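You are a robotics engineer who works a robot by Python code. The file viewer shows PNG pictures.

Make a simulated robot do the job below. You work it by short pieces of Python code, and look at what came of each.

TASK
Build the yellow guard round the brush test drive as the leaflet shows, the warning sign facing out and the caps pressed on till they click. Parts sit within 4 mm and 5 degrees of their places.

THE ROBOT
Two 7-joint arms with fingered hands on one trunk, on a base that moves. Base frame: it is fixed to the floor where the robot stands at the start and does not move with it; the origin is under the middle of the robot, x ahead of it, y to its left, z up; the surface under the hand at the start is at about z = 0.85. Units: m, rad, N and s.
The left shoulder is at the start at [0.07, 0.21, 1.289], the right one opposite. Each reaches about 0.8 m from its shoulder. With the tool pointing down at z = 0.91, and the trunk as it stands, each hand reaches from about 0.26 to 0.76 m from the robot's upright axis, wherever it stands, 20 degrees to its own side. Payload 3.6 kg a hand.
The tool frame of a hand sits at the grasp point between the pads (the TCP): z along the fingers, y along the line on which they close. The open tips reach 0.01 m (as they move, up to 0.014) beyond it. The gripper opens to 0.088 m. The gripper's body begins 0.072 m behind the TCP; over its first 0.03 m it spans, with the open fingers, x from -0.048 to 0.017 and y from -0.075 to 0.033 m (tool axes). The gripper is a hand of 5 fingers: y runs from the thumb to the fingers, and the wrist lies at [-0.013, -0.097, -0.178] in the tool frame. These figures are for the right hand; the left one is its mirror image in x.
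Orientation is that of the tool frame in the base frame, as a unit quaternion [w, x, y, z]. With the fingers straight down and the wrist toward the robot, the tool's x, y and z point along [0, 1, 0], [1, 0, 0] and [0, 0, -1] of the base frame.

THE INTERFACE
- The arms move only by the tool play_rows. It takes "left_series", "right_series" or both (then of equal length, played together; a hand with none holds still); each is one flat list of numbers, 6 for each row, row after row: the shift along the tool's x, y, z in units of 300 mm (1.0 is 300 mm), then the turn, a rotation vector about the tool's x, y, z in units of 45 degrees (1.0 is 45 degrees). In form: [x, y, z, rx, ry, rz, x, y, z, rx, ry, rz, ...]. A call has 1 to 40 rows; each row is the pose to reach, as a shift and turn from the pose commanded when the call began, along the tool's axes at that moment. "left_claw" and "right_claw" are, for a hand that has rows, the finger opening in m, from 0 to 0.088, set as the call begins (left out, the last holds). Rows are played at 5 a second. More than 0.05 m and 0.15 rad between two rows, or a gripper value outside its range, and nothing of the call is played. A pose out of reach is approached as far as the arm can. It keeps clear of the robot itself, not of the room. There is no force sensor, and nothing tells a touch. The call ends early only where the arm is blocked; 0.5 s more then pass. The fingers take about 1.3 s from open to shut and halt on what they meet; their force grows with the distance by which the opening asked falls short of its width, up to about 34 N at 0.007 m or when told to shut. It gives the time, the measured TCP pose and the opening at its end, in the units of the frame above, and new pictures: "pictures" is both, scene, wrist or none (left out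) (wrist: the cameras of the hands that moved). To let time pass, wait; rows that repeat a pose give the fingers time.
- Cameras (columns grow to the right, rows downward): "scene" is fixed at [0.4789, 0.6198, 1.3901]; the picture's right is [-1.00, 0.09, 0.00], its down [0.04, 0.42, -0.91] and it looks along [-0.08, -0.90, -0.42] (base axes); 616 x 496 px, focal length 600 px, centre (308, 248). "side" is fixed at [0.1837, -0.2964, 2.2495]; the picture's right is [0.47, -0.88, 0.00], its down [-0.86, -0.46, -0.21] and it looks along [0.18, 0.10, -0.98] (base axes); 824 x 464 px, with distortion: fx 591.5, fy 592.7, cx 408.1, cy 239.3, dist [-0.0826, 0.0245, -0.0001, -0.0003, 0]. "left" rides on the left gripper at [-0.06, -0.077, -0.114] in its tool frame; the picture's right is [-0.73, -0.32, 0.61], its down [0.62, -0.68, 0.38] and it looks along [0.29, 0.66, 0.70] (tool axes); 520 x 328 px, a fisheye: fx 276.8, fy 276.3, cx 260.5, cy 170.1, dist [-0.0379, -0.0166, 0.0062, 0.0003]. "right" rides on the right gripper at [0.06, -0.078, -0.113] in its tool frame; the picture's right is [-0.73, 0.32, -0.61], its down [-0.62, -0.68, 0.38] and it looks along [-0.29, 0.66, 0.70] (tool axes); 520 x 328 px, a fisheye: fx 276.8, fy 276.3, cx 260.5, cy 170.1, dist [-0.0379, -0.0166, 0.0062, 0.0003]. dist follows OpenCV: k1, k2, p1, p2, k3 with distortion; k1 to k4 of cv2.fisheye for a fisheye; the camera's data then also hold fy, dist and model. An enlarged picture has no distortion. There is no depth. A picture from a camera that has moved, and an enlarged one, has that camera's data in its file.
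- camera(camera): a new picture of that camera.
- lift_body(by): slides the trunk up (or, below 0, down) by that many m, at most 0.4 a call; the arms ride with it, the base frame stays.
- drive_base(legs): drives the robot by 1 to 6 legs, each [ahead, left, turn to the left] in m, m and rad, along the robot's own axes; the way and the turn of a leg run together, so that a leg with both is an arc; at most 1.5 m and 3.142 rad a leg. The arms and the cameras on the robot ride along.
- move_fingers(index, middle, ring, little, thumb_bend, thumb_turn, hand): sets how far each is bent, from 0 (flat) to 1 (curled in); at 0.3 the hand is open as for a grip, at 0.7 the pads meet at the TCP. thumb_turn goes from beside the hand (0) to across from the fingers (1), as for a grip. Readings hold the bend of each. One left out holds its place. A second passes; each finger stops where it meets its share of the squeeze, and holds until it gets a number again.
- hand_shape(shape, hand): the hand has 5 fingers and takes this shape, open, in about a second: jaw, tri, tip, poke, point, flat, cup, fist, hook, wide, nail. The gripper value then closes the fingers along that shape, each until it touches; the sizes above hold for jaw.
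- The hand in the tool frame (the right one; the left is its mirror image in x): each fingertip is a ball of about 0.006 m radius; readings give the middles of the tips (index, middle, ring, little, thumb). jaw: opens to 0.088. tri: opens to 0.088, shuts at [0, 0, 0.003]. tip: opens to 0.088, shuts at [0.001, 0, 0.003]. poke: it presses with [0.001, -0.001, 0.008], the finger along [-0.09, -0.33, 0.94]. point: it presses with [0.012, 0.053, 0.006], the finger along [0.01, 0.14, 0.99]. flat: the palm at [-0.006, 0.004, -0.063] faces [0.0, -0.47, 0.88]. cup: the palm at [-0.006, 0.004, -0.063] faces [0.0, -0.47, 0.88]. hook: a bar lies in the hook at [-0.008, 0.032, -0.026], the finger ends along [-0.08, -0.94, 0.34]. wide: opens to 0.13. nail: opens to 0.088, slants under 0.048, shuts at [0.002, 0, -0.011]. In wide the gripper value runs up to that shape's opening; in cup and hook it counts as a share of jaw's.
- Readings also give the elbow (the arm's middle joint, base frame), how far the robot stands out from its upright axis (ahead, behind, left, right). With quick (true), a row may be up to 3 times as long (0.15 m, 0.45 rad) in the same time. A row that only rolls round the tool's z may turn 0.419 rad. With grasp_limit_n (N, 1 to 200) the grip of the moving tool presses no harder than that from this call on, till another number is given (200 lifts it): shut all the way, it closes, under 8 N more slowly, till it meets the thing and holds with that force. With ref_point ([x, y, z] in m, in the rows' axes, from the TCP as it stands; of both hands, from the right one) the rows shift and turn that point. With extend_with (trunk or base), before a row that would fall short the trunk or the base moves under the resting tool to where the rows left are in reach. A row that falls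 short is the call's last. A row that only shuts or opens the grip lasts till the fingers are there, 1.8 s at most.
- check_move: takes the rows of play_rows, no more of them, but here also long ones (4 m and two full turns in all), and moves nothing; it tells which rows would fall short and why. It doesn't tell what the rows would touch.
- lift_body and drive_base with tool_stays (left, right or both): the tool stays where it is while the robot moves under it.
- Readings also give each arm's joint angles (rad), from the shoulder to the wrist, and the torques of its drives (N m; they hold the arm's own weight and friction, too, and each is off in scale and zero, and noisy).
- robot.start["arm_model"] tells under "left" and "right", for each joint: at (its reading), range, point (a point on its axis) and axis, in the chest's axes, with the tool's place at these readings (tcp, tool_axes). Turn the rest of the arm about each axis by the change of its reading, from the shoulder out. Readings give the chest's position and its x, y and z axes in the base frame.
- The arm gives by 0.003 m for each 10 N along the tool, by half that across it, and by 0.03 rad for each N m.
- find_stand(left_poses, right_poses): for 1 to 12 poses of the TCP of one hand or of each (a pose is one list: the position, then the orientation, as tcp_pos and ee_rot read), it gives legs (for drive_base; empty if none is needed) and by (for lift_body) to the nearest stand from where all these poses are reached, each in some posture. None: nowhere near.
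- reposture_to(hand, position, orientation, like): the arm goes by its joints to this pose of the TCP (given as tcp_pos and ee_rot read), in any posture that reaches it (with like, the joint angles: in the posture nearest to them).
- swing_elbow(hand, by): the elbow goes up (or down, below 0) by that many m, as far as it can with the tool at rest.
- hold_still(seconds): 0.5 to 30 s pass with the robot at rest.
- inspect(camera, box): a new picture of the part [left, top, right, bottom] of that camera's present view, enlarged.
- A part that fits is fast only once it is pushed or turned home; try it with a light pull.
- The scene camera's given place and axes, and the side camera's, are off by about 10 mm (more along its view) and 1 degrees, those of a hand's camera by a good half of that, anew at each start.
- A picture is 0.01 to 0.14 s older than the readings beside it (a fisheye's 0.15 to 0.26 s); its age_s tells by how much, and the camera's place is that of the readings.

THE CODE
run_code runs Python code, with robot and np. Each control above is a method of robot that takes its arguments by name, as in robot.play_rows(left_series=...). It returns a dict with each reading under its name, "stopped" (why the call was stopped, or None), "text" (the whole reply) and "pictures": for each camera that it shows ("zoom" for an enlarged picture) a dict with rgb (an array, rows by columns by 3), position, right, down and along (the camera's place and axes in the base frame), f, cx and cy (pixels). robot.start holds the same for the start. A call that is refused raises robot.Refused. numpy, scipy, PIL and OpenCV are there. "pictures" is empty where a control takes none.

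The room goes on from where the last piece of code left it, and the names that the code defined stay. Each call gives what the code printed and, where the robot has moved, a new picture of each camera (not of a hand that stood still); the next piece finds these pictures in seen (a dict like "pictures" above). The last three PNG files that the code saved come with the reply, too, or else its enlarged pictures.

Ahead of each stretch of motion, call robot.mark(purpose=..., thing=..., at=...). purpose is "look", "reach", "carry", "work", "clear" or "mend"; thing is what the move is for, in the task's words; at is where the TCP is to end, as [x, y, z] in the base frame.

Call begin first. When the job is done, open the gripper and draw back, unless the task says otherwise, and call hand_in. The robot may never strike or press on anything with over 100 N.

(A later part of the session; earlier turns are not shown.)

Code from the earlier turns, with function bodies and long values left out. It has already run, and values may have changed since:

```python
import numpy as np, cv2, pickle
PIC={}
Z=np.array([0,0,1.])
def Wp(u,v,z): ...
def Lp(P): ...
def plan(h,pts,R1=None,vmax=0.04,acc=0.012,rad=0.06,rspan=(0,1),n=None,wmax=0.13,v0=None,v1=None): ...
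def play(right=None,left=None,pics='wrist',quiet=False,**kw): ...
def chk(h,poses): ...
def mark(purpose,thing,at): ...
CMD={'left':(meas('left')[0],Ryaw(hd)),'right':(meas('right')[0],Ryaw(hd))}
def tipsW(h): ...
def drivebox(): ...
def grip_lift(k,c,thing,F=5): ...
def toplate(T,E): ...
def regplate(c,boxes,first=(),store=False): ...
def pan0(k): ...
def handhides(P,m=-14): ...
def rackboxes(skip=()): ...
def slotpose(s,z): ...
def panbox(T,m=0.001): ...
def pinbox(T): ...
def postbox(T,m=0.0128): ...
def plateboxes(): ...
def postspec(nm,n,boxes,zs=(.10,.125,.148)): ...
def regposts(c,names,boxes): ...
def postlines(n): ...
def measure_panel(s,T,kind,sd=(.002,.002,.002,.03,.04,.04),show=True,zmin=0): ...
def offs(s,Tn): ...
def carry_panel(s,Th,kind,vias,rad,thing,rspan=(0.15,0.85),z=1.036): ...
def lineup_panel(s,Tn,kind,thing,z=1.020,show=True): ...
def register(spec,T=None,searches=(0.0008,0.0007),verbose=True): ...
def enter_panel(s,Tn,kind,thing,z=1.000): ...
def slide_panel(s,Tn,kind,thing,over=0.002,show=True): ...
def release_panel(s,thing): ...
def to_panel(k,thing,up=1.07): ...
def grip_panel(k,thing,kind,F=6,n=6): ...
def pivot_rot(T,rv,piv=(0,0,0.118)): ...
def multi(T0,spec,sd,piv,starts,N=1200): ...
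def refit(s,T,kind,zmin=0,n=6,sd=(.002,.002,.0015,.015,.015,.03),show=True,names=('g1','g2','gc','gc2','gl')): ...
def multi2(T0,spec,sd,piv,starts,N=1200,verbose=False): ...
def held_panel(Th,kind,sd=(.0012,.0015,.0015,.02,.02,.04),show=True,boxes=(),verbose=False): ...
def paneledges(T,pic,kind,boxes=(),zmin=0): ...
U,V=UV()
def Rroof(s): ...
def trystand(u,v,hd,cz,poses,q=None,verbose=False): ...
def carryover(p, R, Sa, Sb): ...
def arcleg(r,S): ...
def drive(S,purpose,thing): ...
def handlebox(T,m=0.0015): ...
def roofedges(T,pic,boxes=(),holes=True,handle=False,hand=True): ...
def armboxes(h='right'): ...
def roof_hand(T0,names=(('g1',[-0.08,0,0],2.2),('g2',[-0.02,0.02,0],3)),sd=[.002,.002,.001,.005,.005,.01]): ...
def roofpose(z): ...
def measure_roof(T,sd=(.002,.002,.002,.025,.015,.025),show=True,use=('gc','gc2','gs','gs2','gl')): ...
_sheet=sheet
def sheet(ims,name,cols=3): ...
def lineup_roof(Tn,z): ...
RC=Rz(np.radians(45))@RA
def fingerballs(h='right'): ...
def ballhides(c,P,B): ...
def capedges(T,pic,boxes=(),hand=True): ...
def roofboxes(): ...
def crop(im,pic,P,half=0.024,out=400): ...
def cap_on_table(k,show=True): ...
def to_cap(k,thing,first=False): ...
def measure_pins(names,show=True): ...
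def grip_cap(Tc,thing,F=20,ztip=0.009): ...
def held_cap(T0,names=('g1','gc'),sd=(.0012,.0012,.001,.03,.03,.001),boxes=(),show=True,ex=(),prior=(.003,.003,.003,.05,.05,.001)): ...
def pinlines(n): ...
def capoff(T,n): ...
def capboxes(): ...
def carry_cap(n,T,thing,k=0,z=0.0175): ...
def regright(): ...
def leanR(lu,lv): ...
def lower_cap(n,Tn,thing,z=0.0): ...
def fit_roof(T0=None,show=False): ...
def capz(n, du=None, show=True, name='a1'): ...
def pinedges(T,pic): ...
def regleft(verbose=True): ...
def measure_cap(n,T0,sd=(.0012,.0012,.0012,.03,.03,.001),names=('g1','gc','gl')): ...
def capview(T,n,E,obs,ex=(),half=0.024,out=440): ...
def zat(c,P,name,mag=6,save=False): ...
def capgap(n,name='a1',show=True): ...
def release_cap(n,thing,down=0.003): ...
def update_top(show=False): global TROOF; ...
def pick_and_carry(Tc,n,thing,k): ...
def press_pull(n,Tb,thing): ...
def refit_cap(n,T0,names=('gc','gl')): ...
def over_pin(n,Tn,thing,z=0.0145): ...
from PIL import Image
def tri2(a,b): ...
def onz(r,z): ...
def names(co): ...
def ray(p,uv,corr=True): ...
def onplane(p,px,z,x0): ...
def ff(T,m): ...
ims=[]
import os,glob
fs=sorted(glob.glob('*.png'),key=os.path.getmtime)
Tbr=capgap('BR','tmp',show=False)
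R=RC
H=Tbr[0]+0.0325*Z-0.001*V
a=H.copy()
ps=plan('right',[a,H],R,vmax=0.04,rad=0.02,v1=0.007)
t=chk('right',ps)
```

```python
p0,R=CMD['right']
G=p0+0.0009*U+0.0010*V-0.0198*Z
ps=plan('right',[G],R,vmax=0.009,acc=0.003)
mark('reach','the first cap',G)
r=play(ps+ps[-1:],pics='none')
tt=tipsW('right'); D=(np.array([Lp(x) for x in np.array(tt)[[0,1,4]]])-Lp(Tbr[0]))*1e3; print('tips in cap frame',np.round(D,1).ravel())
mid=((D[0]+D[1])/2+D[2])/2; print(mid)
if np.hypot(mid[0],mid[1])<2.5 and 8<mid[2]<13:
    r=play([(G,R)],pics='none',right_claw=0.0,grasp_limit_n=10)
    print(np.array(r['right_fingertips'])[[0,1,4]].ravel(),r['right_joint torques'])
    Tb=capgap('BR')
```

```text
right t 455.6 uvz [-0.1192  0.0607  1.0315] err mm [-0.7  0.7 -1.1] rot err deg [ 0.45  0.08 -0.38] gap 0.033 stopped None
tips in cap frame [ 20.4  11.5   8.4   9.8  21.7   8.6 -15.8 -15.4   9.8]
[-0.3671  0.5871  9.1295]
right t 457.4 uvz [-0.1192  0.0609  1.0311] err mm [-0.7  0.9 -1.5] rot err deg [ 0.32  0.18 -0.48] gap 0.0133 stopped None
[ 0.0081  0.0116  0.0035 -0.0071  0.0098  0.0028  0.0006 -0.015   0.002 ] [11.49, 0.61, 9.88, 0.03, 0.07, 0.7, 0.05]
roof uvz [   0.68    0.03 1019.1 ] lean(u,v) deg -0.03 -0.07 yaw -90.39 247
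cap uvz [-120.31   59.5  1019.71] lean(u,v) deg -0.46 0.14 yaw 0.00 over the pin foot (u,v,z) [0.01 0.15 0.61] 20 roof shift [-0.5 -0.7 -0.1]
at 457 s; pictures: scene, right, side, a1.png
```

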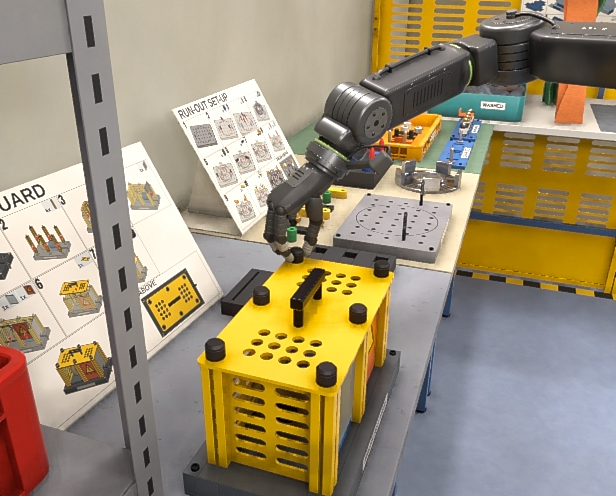

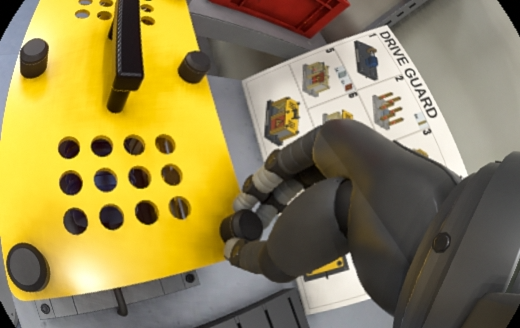

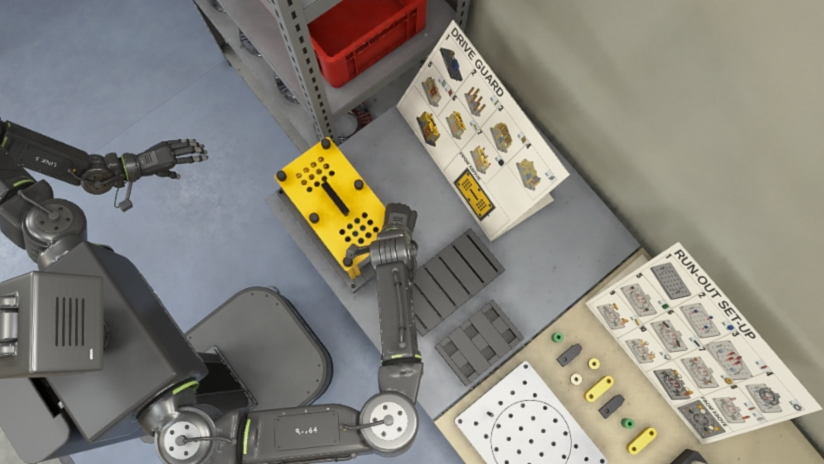

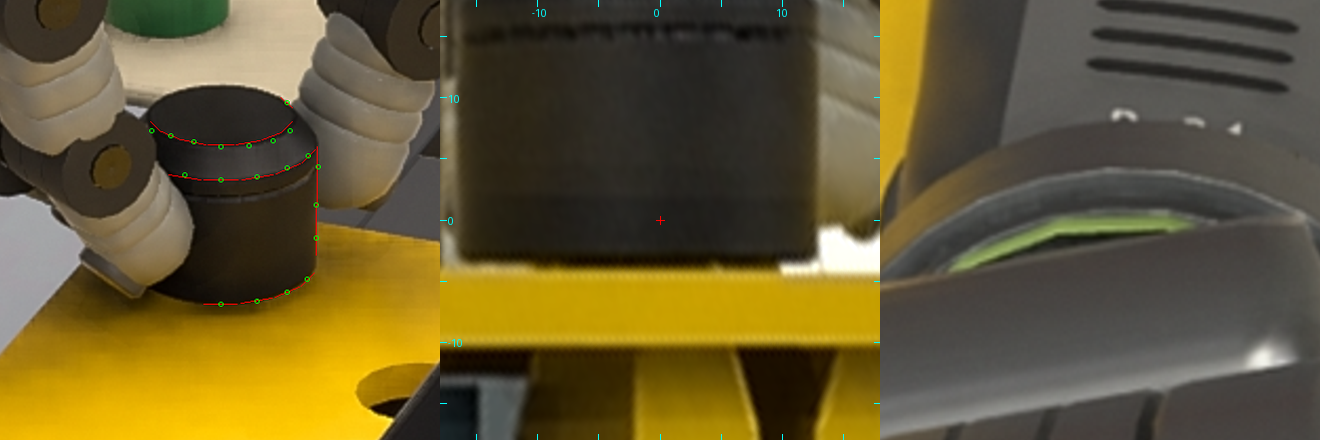

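```python
Tb=press_pull('BR',(np.array([Tb[0][0],Tb[0][1],1.0206]),Tb[1]),'the first cap')
```

```text
right t 458.6 uvz [-0.1187  0.0616  1.0294] err mm [-0.2  1.6  4.4] rot err deg [-0.06  0.34 -0.54] gap 0.0105 stopped None
[ 0.0064  0.0111  0.0036 -0.0071  0.0091  0.0031 -0.0007 -0.0143  0.0018] [6.65, -0.18, 3.39, -0.49, 0.23, -0.7, -0.04]
roof uvz [   0.92    0.35 1019.06] lean(u,v) deg -0.03 -0.04 yaw -90.25 247
cap uvz [-119.93   60.19 1019.51] lean(u,v) deg -0.62 0.12 yaw 0.00 over the pin foot (u,v,z) [-0.    0.24  0.48] 18 roof shift [-0.1 -0.1 -0.1]
right t 460.2 uvz [-0.1199  0.0627  1.0343] err mm [-1.4  2.6 -1.9] rot err deg [ 0.45  0.08 -0.38] gap 0.0116 stopped None
[ 0.008   0.011   0.0038 -0.0067  0.0102  0.0038  0.001  -0.0156  0.0029] [13.86, 0.81, 13.09, -1.38, -0.13, 1.3, 0.01]
roof uvz [   0.57    0.35 1019.45] lean(u,v) deg 0.07 -0.16 yaw -90.27 248
cap uvz [-120.31   60.05 1020.43] lean(u,v) deg -0.09 0.62 yaw 0.00 over the pin foot (u,v,z) [-0.01  0.14  0.67] 26 roof shift [-0.4 -0.2  0.6]
at 460 s; pictures: scene, side, a2.png, a1.png
```

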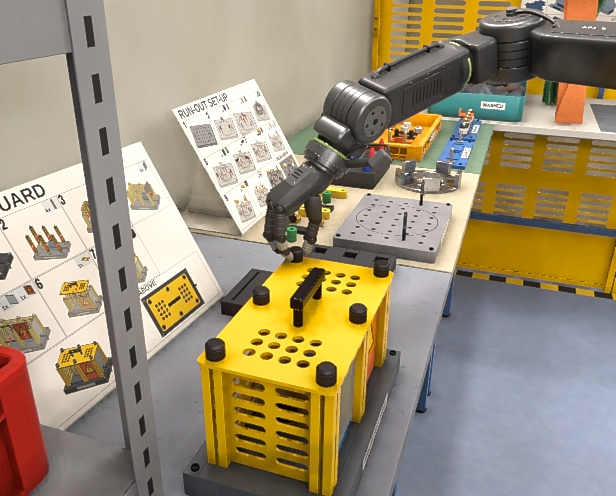

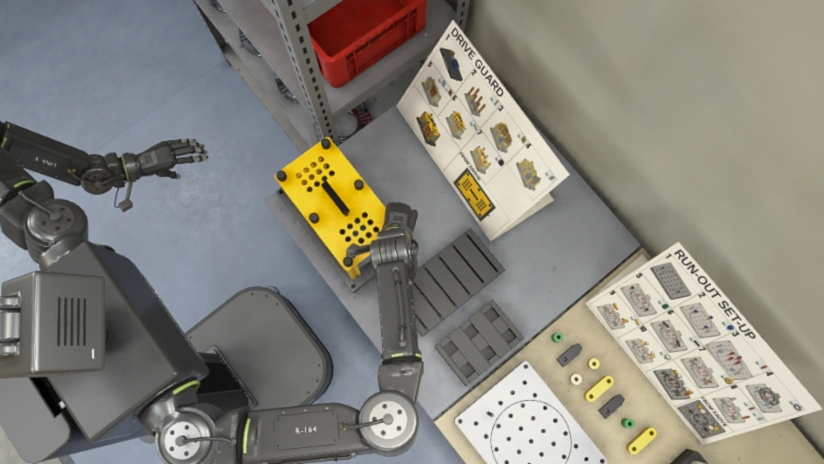

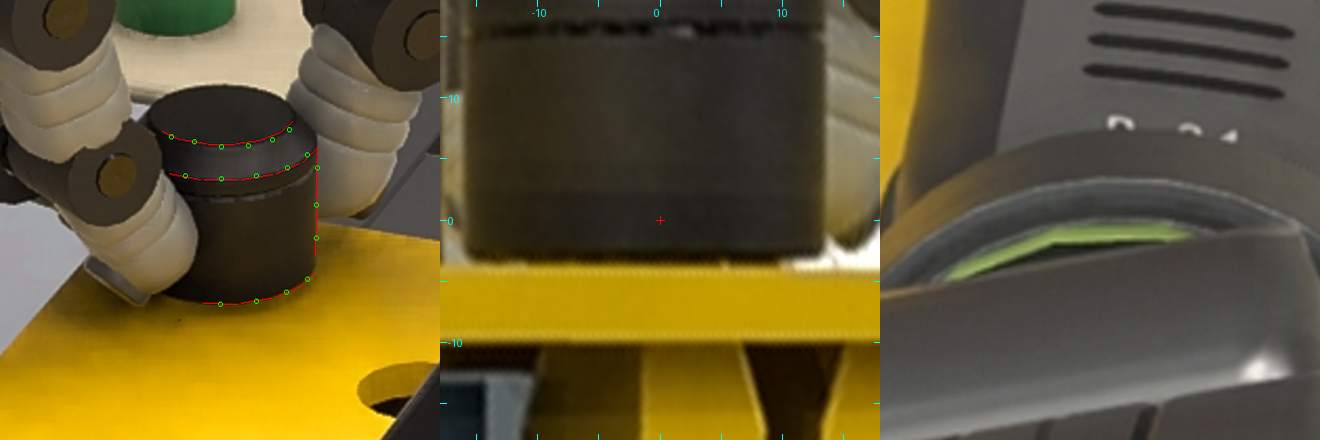

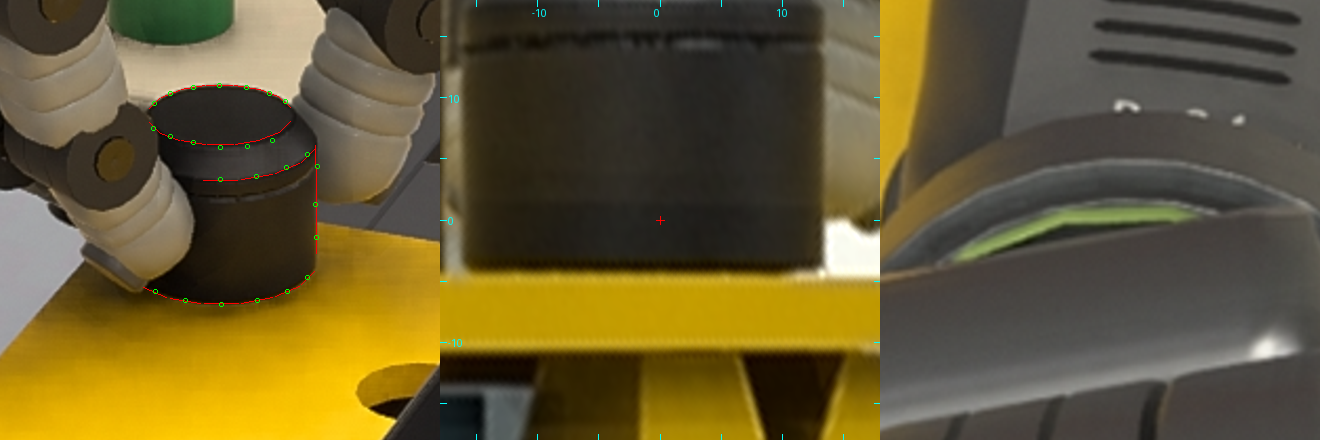

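```python
release_cap('BR','the first cap',down=0.003)
p0,R=CMD['right']
a=p0.copy(); a[2]=1.088; b=Wp(-0.30,-0.10,1.085)
ps=plan('right',[a,b],R,vmax=0.04,rad=0.025,v1=0.007)
t=chk('right',ps); print(str(t)[:40]); print([np.round(Lp(p),3).tolist() for p,_ in ps])
if str(t).startswith('every'):
    mark('clear','the yellow guard',b)
    r=play(ps,pics='none',right_claw=0.045)
    for n in['BR','BM','BL','FR','FM','FL']:
        print(n,end=' '); T=capgap(n,show=False)
    zat('scene',Wp(0,0,0.96),'fin_c',1.9); zat('left',Wp(0,0,0.95),'fin_l',1.6); zat('right',Wp(-0.06,0,0.96),'fin_r',2.2); zat('side',Wp(0,0,0.98),'fin_s',2.6)
    _sheet([Image.fromarray(PIC[k]['rgb']) for k in('fin_c','fin_l','fin_r','fin_s')],'a1',2)
```

```text
gap 0.0306
every row is in reach
right fingertips a
[[-0.118, 0.06, 1.04], [-0.118, 0.06, 1.058], [-0.125, 0.054, 1.084], [-0.153, 0.03, 1.087], [-0.181, 0.005, 1.087], [-0.21, -0.02, 1.086], [-0.236, -0.044, 1.086], [-0.259, -0.064, 1.086], [-0.276, -0.079, 1.085], [-0.289, -0.09, 1.085], [-0.297, -0.097, 1.085], [-0.3, -0.1, 1.085]]
right t 465.4 uvz [-0.3011 -0.0984  1.0844] err mm [-1.1  1.6 -0.6] rot err deg [ 0.2   0.15 -0.38] gap 0.0433 stopped None
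BR roof uvz [   0.83    0.26 1019.13] lean(u,v) deg -0.04 -0.09 yaw -90.28 338
cap uvz [-119.68   59.72 1019.96] lean(u,v) deg -0.25 0.02 yaw 0.00 over the pin foot (u,v,z) [ 0.37 -0.08  0.81] 68 roof shift [-0.2 -0.3 -0. ]
BM roof uvz [   0.83    0.26 1019.13] lean(u,v) deg -0.04 -0.09 yaw -90.27 339
cap uvz [  -0.11   60.25 1019.91] lean(u,v) deg -0.29 0.21 yaw 0.00 over the pin foot (u,v,z) [-0.27 -0.25  0.69] 69 roof shift [-0.2  0.3 -0. ]
BL roof uvz [   0.83    0.26 1019.13] lean(u,v) deg -0.04 -0.09 yaw -90.28 338
cap uvz [ 119.72   59.64 1019.9 ] lean(u,v) deg -0.41 0.12 yaw 0.00 over the pin foot (u,v,z) [-0.03 -1.07  0.6 ] 68 roof shift [-0.2  0.9 -0. ]
FR roof uvz [   0.83    0.26 1019.13] lean(u,v) deg -0.04 -0.09 yaw -90.28 338
cap uvz [-119.72  -59.89 1019.97] lean(u,v) deg -0.04 0.33 yaw 0.00 over the pin foot (u,v,z) [-0.56  0.38  1.  ] 68 roof shift [ 0.4 -0.3  0. ]
FM roof uvz [   0.83    0.26 1019.13] lean(u,v) deg -0.04 -0.09 yaw -90.28 338
cap uvz [   0.09  -59.74 1019.89] lean(u,v) deg -0.32 0.33 yaw 0.00 over the pin foot (u,v,z) [-0.15 -0.08  0.85] 67 roof shift [ 0.4  0.3 -0. ]
FL roof uvz [   0.83    0.26 1019.14] lean(u,v) deg -0.04 -0.08 yaw -90.28 337
cap uvz [ 120.08  -59.86 1019.91] lean(u,v) deg -0.52 0.24 yaw 0.00 over the pin foot (u,v,z) [-0.23 -0.68  0.79] 67 roof shift [ 0.4  0.9 -0. ]
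at 465 s; pictures: scene, right, side, a1.png
```

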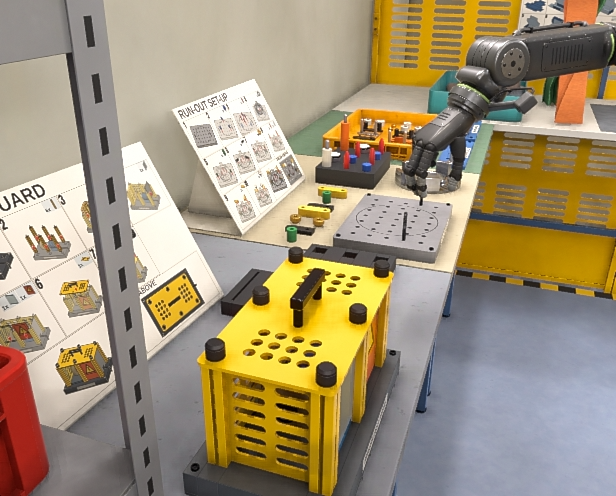

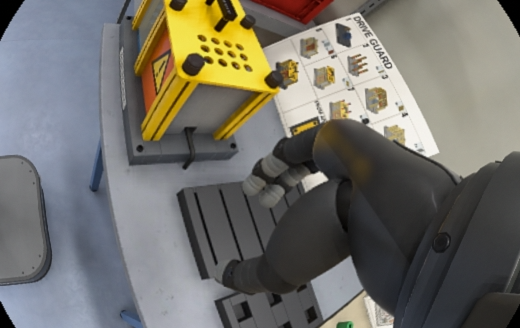

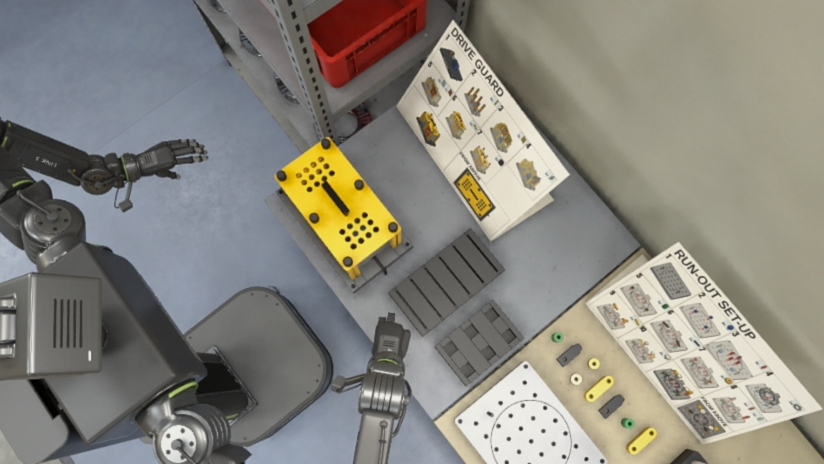

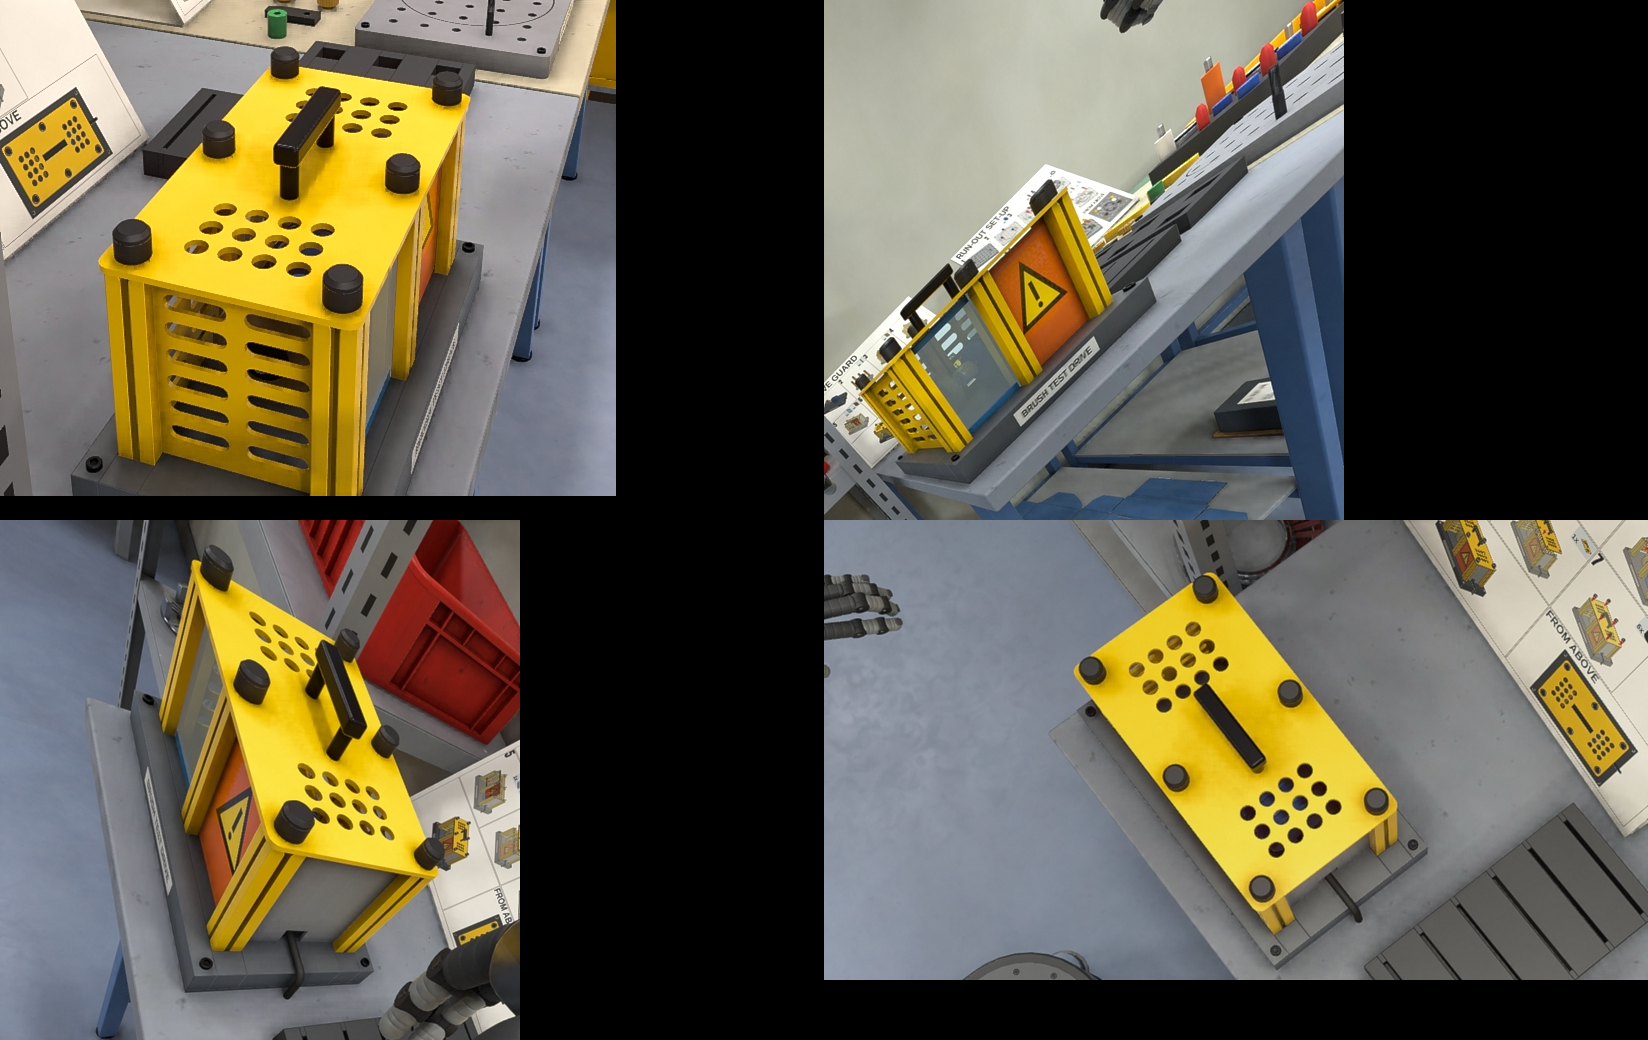

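Request:
hand_in()

```text
Handed in.
```

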